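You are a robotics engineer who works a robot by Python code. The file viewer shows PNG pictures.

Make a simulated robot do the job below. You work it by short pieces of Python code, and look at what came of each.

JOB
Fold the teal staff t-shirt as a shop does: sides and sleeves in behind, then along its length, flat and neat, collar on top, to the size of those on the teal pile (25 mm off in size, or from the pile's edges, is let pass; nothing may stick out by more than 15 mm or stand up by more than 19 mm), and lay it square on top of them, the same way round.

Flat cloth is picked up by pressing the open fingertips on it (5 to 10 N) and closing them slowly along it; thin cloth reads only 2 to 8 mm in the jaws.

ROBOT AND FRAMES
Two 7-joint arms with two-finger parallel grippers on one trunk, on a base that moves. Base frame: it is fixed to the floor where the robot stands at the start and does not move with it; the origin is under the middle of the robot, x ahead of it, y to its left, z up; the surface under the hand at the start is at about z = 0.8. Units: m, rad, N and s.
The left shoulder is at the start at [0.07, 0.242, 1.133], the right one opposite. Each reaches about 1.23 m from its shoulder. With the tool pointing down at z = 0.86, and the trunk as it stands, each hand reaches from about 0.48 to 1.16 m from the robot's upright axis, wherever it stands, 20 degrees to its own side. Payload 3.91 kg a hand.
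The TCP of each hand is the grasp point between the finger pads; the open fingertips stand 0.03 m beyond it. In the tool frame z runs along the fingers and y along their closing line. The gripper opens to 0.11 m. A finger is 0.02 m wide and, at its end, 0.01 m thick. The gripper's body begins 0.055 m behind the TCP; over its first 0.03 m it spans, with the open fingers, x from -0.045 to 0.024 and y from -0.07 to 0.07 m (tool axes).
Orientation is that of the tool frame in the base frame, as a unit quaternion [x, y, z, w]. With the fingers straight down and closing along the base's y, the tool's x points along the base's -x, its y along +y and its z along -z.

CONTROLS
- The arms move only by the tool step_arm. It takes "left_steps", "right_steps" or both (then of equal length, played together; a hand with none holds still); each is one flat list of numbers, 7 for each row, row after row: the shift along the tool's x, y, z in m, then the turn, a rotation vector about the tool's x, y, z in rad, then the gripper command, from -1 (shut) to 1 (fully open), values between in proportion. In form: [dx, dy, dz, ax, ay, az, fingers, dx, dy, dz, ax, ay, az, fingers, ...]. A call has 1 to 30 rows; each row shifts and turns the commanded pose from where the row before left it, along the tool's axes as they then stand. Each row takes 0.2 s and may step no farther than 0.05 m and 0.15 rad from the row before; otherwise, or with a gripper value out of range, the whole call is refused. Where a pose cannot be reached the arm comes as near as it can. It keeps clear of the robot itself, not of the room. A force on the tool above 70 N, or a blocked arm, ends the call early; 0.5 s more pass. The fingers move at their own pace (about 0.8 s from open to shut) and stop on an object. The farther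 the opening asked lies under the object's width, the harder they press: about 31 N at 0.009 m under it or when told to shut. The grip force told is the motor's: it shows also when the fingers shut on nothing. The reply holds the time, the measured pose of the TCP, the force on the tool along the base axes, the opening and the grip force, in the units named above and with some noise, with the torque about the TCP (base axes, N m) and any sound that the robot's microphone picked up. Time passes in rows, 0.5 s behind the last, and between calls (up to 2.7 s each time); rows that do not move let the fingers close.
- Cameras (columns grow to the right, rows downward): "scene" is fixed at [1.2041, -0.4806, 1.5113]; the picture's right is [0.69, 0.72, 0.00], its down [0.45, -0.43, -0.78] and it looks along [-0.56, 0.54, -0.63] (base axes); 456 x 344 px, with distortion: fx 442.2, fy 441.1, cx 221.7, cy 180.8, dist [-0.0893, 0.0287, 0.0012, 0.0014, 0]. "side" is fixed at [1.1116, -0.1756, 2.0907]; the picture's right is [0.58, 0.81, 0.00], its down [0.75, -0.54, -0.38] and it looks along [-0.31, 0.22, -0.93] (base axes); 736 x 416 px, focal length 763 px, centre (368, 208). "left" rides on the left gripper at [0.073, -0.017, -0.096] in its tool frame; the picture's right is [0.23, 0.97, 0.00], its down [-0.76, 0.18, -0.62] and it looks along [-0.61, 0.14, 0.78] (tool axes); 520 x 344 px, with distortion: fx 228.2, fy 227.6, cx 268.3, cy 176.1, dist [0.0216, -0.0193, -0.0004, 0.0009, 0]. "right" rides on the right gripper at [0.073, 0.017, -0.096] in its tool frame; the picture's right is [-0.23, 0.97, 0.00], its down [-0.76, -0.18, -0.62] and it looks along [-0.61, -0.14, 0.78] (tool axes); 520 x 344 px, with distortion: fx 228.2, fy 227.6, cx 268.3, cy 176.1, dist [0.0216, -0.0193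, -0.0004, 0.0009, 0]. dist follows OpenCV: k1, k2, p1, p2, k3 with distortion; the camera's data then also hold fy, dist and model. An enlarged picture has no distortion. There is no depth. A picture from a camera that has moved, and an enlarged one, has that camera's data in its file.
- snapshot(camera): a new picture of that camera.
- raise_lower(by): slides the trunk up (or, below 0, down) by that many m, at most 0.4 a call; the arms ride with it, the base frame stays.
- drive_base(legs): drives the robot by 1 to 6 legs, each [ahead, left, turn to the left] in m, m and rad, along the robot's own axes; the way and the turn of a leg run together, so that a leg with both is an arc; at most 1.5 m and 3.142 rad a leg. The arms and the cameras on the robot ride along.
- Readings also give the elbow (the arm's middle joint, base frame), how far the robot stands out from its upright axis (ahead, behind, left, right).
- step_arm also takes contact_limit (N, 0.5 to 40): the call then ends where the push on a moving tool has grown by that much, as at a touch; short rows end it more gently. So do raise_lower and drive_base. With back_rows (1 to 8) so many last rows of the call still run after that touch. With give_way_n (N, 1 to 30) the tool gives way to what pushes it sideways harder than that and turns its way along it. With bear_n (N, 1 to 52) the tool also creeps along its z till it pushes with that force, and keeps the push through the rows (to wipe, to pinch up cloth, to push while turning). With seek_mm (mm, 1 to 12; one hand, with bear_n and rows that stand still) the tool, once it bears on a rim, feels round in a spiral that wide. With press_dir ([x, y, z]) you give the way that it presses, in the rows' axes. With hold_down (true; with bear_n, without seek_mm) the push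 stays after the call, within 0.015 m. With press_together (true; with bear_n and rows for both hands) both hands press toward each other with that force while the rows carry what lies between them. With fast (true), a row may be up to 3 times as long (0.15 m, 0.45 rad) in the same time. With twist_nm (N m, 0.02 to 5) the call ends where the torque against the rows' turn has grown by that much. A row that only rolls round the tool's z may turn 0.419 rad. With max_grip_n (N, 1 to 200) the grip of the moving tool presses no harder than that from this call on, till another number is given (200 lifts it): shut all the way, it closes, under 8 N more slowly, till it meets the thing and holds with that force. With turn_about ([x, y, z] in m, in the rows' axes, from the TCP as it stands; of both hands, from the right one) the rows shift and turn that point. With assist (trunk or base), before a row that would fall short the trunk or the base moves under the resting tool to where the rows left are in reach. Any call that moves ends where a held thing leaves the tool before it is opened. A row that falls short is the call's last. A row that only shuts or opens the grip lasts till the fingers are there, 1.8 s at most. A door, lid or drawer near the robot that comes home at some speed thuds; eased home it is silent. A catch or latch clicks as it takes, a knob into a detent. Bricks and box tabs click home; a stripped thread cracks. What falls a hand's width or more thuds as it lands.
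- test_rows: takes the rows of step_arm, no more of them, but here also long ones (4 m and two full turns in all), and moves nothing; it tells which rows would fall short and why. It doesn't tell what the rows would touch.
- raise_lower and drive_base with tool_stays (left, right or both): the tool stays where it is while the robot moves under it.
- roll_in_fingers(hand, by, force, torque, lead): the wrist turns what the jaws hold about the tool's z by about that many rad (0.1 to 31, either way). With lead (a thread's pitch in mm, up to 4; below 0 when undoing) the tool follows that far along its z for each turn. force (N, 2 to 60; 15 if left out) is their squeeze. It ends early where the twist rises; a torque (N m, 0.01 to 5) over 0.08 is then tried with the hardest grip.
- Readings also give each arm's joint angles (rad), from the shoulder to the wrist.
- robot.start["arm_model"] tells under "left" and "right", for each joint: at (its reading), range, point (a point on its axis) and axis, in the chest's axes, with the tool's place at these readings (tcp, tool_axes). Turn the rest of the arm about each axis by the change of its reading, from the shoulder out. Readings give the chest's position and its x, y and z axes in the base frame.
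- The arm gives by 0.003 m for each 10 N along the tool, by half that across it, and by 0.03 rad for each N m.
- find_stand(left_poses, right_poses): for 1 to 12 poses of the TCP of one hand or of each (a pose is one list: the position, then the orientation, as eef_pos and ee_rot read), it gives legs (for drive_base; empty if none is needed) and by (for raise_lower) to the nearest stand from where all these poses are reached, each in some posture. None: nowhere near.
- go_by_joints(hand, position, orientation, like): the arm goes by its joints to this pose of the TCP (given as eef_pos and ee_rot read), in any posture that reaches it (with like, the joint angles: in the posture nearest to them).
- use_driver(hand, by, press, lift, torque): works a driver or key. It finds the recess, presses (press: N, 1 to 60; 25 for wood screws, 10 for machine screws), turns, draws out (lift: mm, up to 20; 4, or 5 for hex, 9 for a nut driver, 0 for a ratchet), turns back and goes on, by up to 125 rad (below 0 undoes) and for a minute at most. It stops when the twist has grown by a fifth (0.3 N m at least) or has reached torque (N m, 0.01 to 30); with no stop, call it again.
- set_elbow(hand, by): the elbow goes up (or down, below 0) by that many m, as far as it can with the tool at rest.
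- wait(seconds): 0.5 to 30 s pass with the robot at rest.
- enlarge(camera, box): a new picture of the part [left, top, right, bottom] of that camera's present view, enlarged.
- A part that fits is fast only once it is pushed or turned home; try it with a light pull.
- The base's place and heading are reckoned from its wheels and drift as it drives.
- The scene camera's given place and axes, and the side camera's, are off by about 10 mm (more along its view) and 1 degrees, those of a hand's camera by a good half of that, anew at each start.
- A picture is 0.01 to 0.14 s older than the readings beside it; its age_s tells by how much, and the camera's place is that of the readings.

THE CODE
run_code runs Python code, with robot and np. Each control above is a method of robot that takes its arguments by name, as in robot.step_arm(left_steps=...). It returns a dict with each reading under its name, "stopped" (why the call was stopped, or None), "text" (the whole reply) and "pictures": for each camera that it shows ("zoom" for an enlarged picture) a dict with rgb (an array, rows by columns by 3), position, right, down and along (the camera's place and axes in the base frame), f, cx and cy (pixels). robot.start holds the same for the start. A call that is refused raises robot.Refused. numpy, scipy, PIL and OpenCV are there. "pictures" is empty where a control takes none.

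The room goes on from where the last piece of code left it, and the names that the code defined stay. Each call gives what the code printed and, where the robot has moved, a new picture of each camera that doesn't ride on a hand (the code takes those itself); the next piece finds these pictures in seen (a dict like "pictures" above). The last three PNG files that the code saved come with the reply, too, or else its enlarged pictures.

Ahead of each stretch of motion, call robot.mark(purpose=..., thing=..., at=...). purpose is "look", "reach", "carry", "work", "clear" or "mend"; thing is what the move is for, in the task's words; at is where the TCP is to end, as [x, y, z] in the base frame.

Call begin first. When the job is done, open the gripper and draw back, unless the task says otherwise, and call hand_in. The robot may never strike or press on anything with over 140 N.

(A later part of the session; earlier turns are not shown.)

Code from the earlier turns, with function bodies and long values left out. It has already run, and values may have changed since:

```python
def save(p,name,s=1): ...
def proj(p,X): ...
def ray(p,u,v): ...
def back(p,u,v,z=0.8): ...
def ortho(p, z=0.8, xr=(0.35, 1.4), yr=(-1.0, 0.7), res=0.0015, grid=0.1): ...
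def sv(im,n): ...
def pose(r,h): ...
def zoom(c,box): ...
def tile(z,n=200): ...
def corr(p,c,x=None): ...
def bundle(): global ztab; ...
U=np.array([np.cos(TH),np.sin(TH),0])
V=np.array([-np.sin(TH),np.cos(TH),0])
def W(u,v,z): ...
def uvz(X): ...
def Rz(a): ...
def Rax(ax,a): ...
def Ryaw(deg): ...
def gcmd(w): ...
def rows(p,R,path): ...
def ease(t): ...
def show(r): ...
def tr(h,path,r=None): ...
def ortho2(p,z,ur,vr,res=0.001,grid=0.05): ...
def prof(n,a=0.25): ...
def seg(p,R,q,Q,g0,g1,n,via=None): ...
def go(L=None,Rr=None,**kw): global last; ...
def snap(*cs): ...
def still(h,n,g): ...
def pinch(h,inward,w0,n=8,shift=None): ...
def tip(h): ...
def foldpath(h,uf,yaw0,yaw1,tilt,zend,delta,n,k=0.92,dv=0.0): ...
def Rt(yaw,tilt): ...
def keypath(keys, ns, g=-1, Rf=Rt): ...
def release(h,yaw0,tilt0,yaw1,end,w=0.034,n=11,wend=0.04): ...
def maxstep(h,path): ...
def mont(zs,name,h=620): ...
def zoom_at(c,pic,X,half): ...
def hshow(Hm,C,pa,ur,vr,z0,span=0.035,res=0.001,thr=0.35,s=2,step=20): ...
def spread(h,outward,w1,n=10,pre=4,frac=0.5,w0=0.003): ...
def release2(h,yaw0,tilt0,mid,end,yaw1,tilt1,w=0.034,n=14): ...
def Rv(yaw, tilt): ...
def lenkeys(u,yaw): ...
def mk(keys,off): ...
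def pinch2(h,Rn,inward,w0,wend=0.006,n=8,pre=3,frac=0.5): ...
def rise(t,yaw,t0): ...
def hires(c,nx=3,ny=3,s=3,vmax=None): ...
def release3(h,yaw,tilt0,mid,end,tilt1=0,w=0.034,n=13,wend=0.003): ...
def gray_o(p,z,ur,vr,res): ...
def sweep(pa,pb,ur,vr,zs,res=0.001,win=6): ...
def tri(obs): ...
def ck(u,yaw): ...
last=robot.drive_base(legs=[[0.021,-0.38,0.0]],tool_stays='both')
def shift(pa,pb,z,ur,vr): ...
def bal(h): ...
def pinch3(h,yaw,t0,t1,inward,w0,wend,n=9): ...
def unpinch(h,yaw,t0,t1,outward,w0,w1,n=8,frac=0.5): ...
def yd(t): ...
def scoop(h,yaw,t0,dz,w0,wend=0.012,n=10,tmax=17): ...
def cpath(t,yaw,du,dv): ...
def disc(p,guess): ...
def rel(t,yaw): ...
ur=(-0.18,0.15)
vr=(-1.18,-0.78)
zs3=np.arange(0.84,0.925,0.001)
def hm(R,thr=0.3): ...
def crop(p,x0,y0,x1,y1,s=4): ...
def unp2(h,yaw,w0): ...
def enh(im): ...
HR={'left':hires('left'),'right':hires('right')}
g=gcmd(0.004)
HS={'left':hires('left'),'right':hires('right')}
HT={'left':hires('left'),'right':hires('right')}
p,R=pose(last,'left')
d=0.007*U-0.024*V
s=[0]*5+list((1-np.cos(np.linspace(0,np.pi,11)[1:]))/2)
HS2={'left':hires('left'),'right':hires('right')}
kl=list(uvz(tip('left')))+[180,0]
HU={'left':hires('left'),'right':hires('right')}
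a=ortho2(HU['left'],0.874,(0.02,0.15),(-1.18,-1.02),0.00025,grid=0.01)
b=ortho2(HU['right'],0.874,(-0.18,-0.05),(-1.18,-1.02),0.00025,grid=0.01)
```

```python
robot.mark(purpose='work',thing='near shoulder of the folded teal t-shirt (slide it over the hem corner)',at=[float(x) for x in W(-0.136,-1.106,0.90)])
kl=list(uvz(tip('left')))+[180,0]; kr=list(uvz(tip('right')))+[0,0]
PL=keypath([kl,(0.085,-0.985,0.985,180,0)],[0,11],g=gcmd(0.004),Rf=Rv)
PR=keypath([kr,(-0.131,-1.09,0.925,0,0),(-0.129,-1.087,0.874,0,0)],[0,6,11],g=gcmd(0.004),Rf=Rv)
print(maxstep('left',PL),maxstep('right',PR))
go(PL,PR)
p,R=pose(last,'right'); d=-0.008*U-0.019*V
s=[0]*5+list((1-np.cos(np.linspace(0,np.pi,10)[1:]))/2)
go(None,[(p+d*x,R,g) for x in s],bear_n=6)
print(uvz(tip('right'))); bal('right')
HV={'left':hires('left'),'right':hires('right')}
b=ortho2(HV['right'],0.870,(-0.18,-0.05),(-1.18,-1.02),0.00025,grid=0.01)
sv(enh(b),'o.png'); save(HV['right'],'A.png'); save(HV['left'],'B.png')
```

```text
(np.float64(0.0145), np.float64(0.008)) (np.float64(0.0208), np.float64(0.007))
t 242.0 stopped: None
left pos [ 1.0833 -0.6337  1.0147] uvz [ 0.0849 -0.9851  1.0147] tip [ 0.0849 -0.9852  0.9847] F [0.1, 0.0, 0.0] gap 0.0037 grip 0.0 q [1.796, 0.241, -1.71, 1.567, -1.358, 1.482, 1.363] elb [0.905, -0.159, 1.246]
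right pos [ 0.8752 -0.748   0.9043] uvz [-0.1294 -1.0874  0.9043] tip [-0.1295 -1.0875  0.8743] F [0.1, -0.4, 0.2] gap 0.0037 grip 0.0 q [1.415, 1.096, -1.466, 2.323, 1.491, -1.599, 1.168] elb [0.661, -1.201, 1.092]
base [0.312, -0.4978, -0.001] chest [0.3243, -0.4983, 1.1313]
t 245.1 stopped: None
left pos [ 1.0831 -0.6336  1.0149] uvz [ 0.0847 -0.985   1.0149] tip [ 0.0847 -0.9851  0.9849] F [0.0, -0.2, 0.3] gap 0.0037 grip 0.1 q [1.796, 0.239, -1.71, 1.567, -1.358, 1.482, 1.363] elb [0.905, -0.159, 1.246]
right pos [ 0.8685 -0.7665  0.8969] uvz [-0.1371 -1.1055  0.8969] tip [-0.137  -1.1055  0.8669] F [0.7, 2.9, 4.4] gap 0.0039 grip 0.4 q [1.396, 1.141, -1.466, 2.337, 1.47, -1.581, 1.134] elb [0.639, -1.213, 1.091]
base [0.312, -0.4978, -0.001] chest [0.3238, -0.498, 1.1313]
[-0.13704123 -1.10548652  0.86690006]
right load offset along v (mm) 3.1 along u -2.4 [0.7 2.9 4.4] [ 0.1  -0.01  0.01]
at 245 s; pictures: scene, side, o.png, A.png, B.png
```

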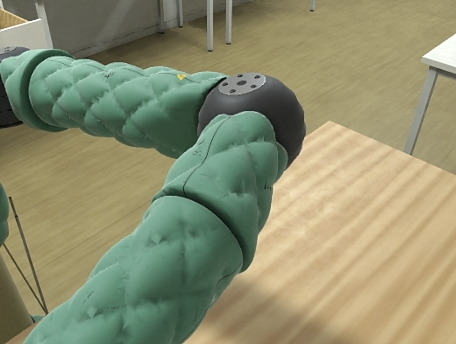

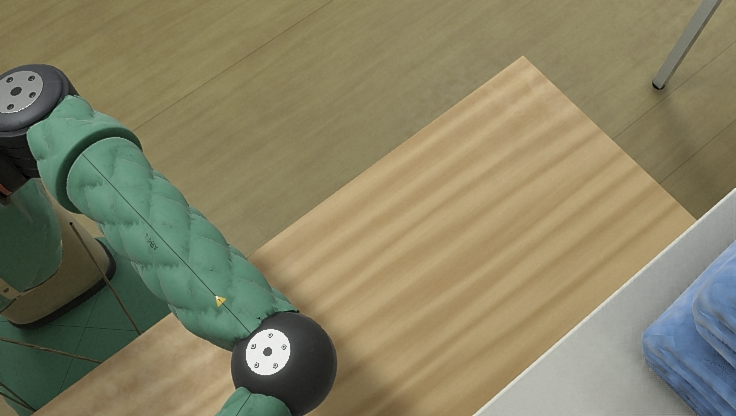

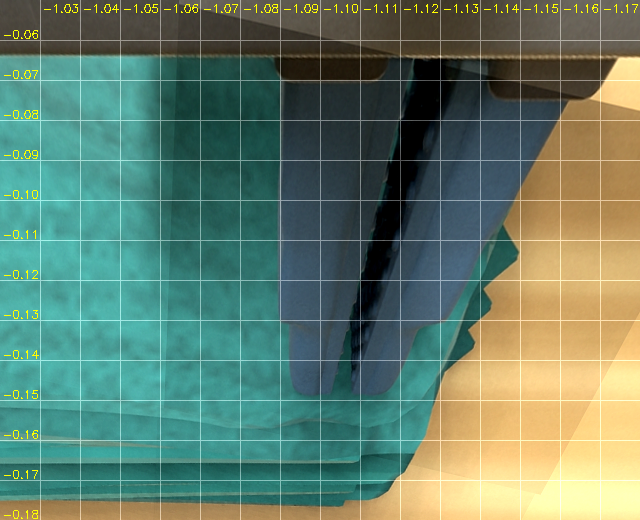

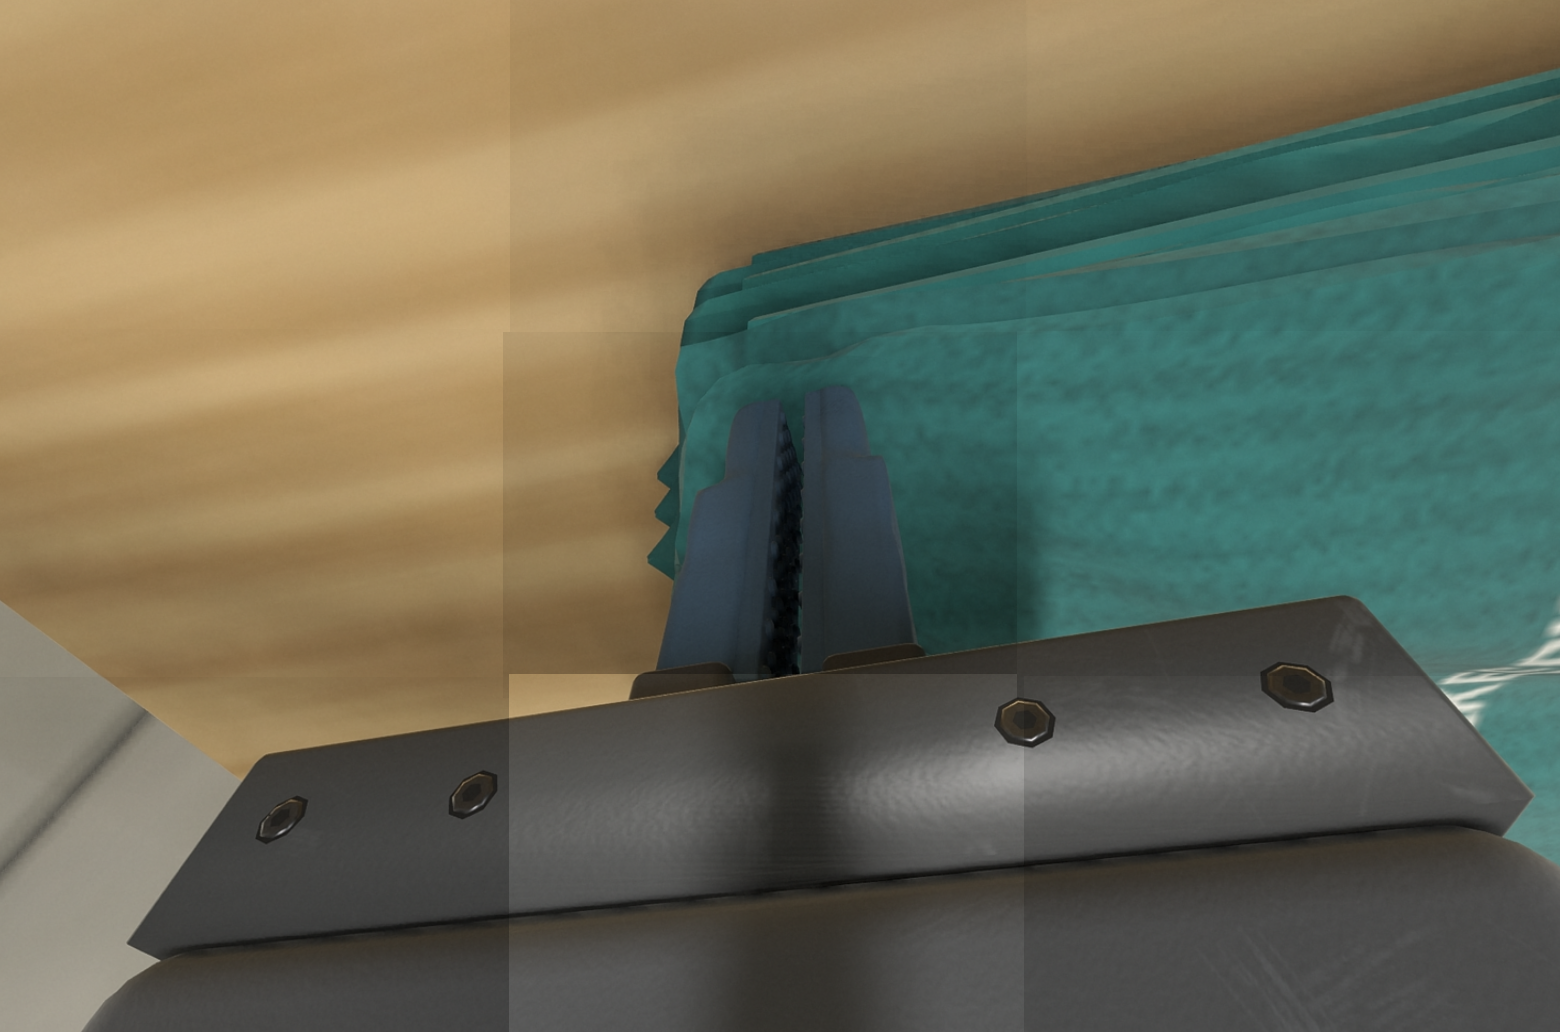

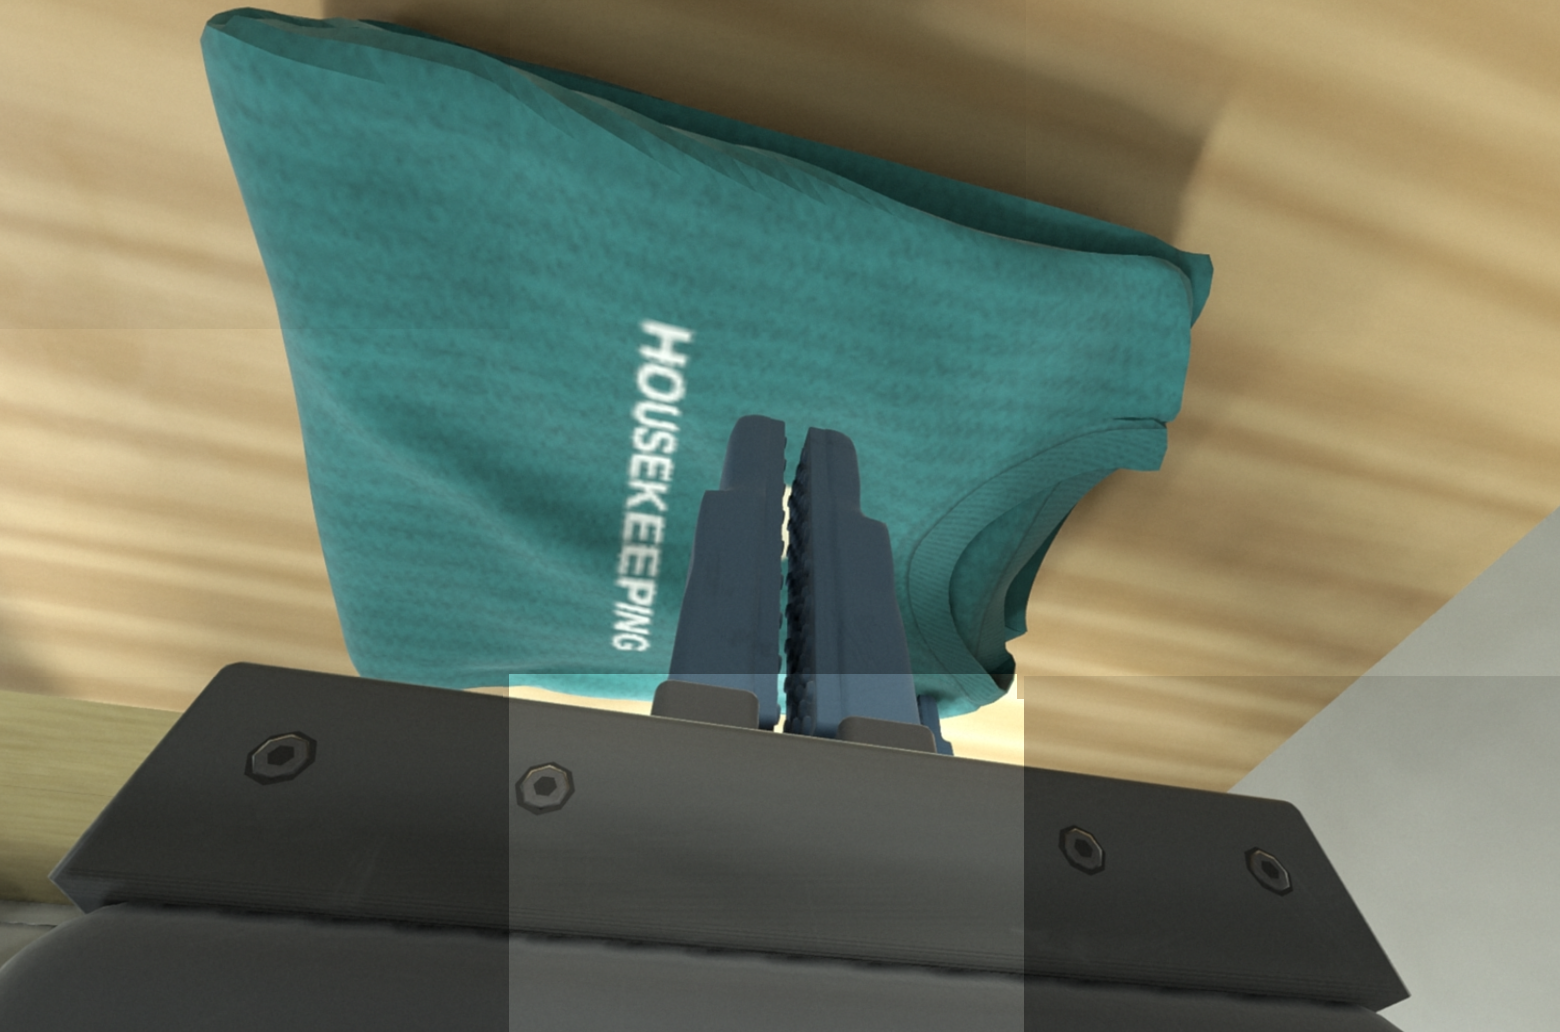

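```python
robot.mark(purpose='clear',thing='folded teal t-shirt on the pile',at=[float(x) for x in W(-0.125,-0.96,1.02)])
kr=list(uvz(tip('right')))+[0,0]
go(None,keypath([kr,(-0.137,-1.1065,0.885,0,0),(-0.122,-1.07,0.985,0,0)],[0,3,9],g=g,Rf=Rv))
HW={'left':hires('left'),'right':hires('right')}
kl=list(uvz(tip('left')))+[180,0]; kr=list(uvz(tip('right')))+[0,0]
go(keypath([kl,(0.08,-0.885,0.99,180,0)],[0,6],g=g,Rf=Rv),keypath([kr,(-0.122,-0.965,0.99,0,0)],[0,6],g=g,Rf=Rv))
HX={'left':hires('left'),'right':hires('right')}
R5=sweep(HW['left'],HX['left'],ur,vr,zs3,win=5); R6=sweep(HW['right'],HX['right'],ur,vr,zs3,win=5)
sv(hshow(*R5,HX['left'],ur,vr,0.86,span=0.05,thr=0.3),'h1.png'); sv(hshow(*R6,HX['right'],ur,vr,0.86,span=0.05,thr=0.3),'h2.png')
a=ortho2(HW['left'],0.874,(0.02,0.15),(-1.18,-1.02),0.00025,grid=0.01)
b=ortho2(HW['right'],0.874,(-0.18,-0.05),(-1.18,-1.02),0.00025,grid=0.01)
sv(enh(np.hstack([a,b])),'o.png')
```

```text
t 247.4 stopped: None
left pos [ 1.083  -0.6338  1.0151] uvz [ 0.0846 -0.9852  1.0151] tip [ 0.0845 -0.9853  0.9851] F [0.0, 0.0, 0.2] gap 0.0037 grip 0.1 q [1.796, 0.241, -1.71, 1.569, -1.358, 1.482, 1.365] elb [0.905, -0.159, 1.247]
right pos [ 0.8811 -0.7312  1.0132] uvz [-0.1225 -1.071   1.0132] tip [-0.1225 -1.0711  0.9832] F [0.0, 0.0, -0.1] gap 0.0037 grip 0.1 q [1.546, 1.045, -1.363, 2.304, 1.677, -1.721, 1.21] elb [0.687, -1.186, 1.133]
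base [0.312, -0.4979, -0.001] chest [0.3245, -0.4983, 1.1314]
t 249.1 stopped: None
left pos [ 1.072  -0.5343  1.0207] uvz [ 0.0793 -0.8853  1.0207] tip [ 0.0793 -0.8853  0.9907] F [-0.1, -0.1, 0.2] gap 0.0037 grip 0.1 q [1.81, 0.417, -1.712, 1.714, -1.368, 1.492, 1.333] elb [0.879, -0.0661, 1.247]
right pos [ 0.8758 -0.6259  1.0197] uvz [-0.1218 -0.9655  1.0197] tip [-0.122  -0.9654  0.9897] F [0.1, 0.3, -0.1] gap 0.0037 grip 0.0 q [1.571, 0.829, -1.377, 2.285, 1.695, -1.716, 1.408] elb [0.776, -1.111, 1.1391]
base [0.312, -0.4979, 0.0] chest [0.3248, -0.4967, 1.1309]
at 249 s; pictures: scene, side, h1.png, h2.png, o.png
```

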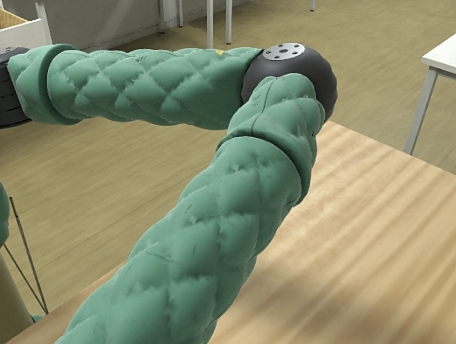

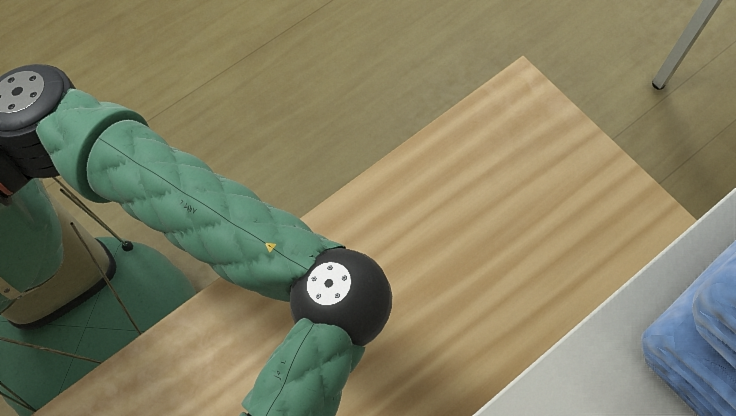

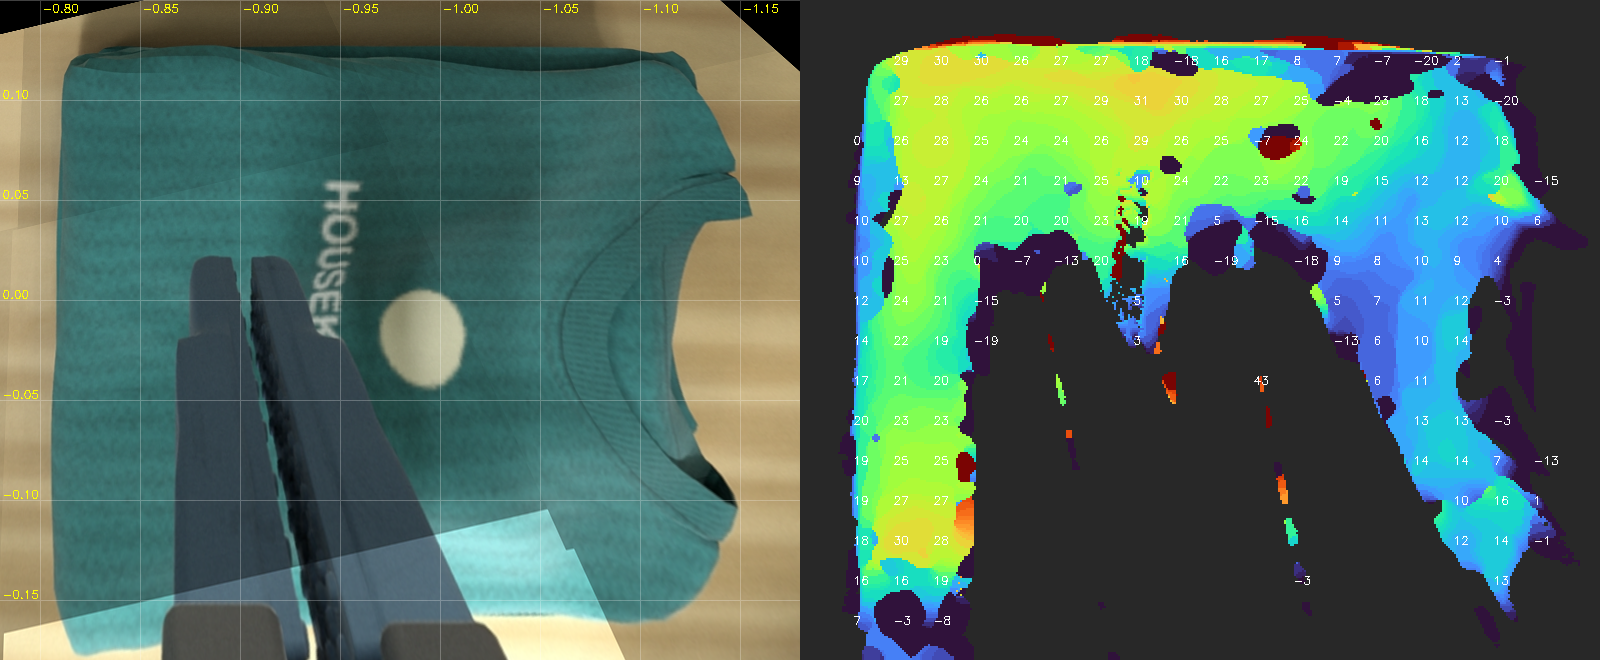

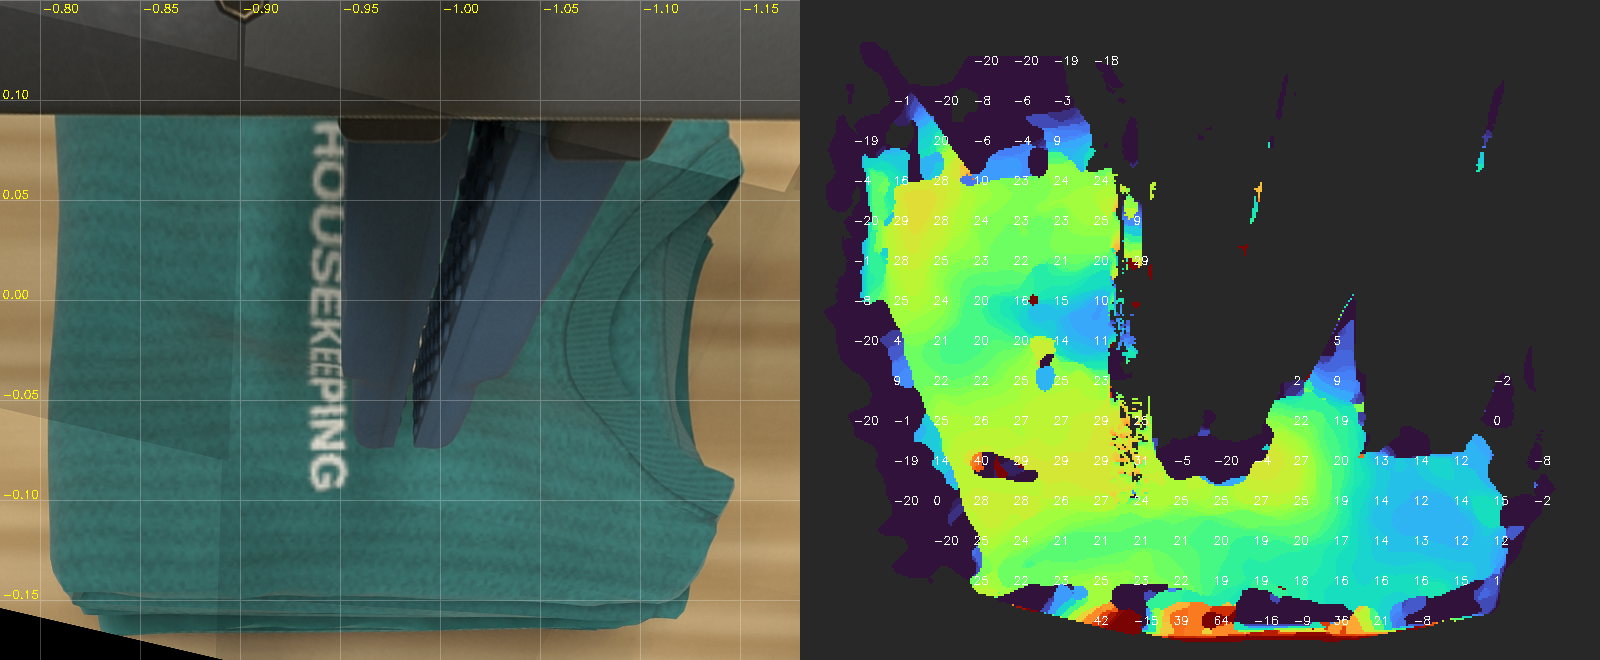

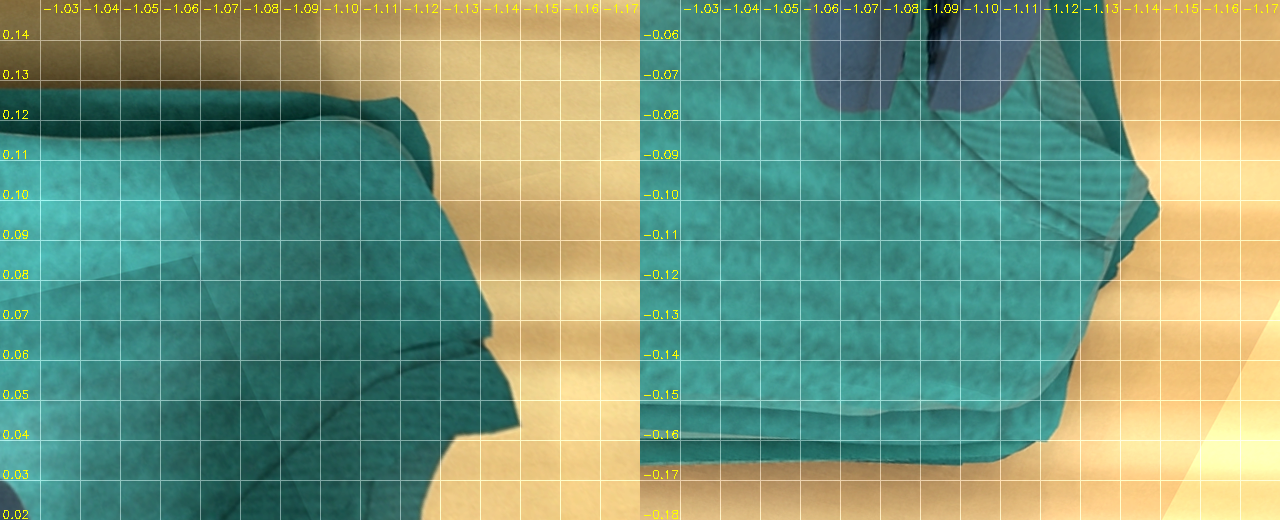

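```python
robot.mark(purpose='clear',thing='folded teal t-shirt on the pile',at=[float(x) for x in W(-0.02,-0.70,1.14)])
kl=list(uvz(tip('left')))+[180,0]; kr=list(uvz(tip('right')))+[0,0]
PL=keypath([kl,(-0.02,-0.70,1.11,180,0)],[0,11],g=1.0,Rf=Rv)
PR=keypath([kr,(-0.25,-1.03,1.11,0,0)],[0,11],g=1.0,Rf=Rv)
print(maxstep('left',PL),maxstep('right',PR))
t=robot.test_rows(left_steps=rows(*pose(last,'left'),PL),right_steps=rows(*pose(last,'right'),PR))['text']; print(t)
if 'every row is in reach' in t:
    go(PL,PR)
    HY={'left':hires('left'),'right':hires('right')}
    save(HY['left'],'A.png'); save(HY['right'],'B.png')
```

```text
(np.float64(0.0329), np.float64(0.004)) (np.float64(0.0254), np.float64(0.009))
every row is in reach
t 251.8 stopped: None
left pos [ 0.9632 -0.354   1.1401] uvz [-0.0191 -0.699   1.1401] tip [-0.0189 -0.6989  1.1101] F [0.2, 0.3, 0.1] gap 0.11 grip 0.0 q [1.976, 0.789, -1.644, 2.032, -1.232, 1.635, 1.299] elb [0.758, 0.106, 1.29]
right pos [ 0.7519 -0.6968  1.1399] uvz [-0.2495 -1.0293  1.1399] tip [-0.2494 -1.0293  1.1099] F [0.2, 0.0, -0.2] gap 0.11 grip 0.1 q [1.745, 1.009, -1.197, 2.477, 2.037, -1.808, 1.48] elb [0.694, -1.176, 1.201]
base [0.312, -0.4978, 0.0] chest [0.3228, -0.4954, 1.1317]
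at 252 s; pictures: scene, side, A.png, B.png
```

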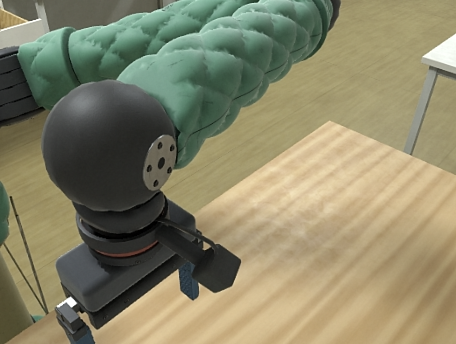

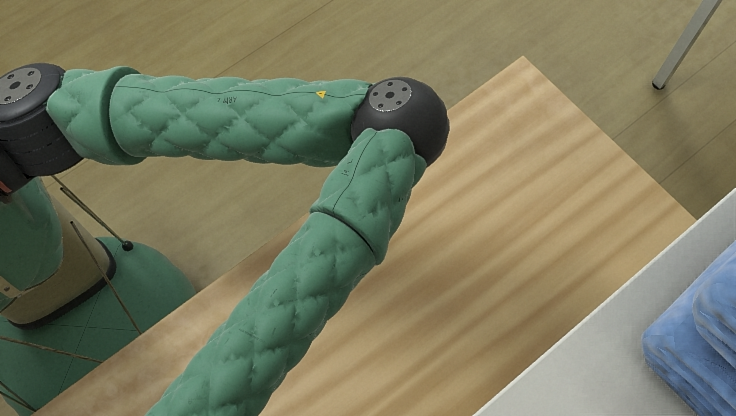

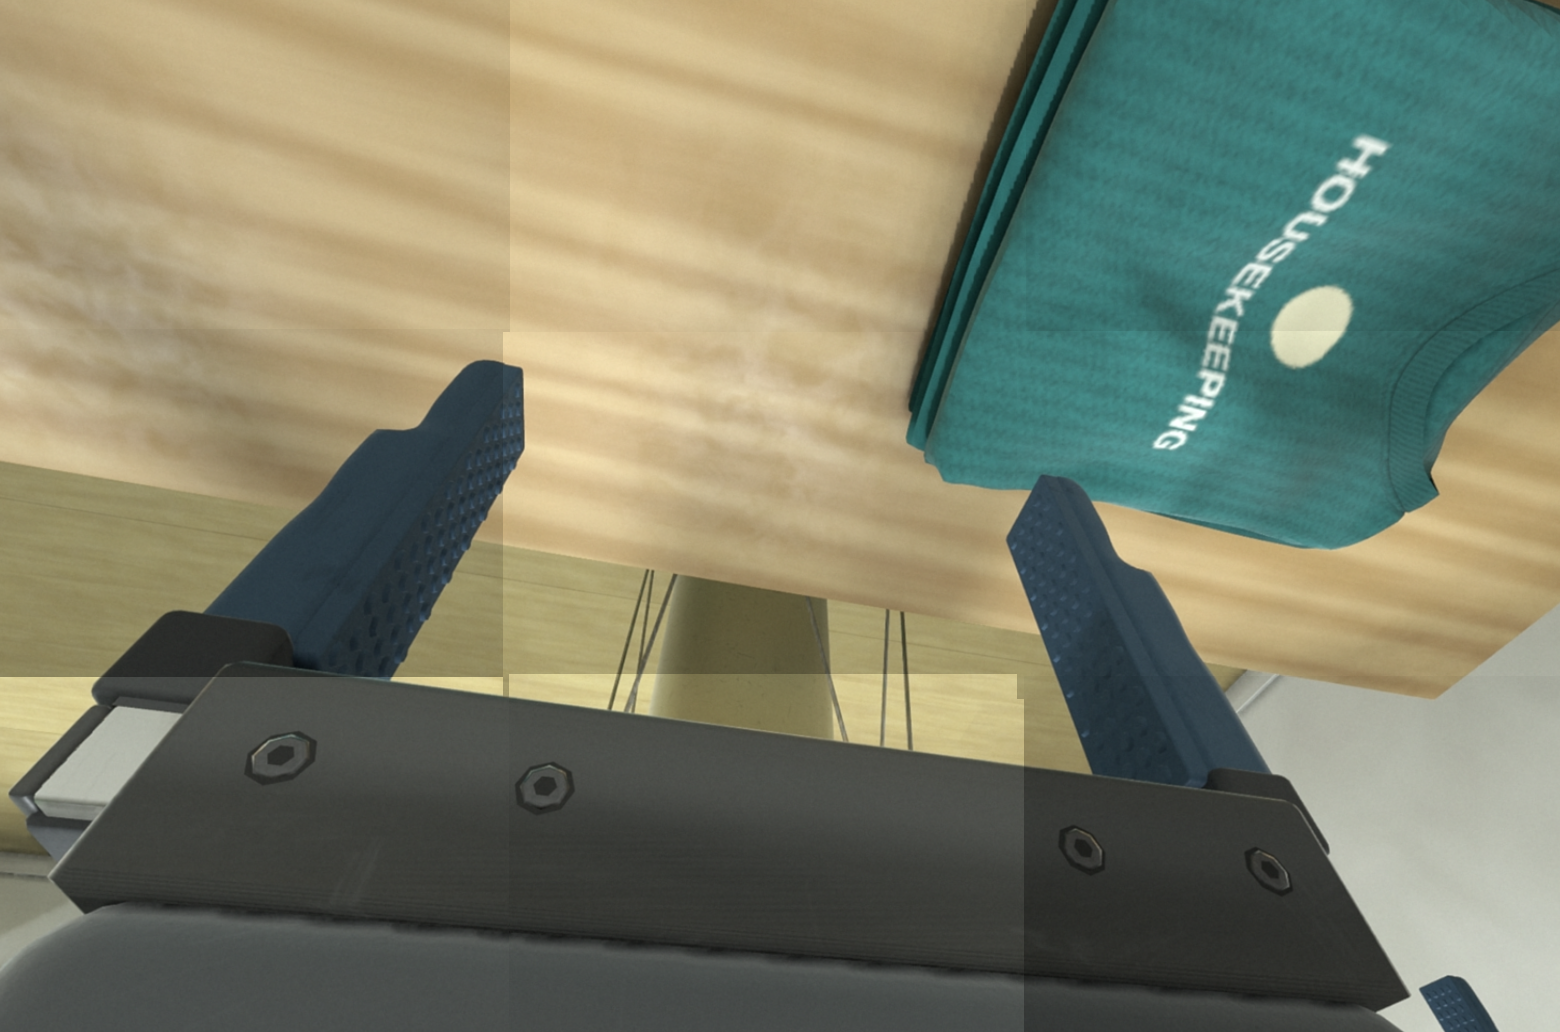

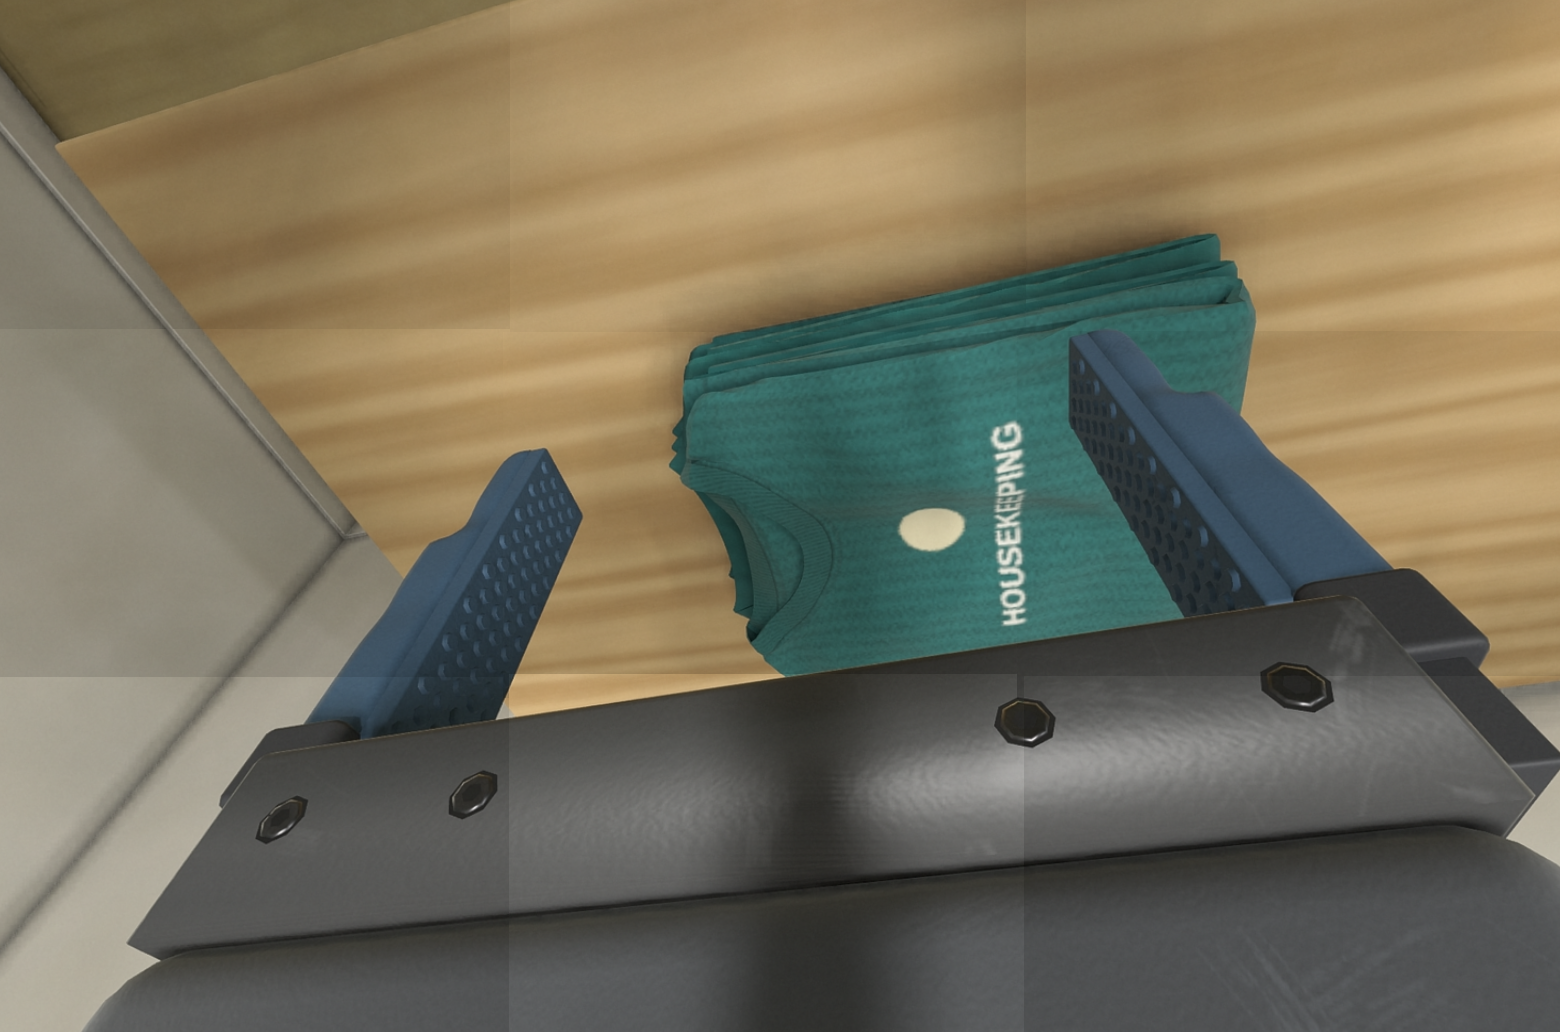

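Request:
hand_in()

```text
Handed in.
```

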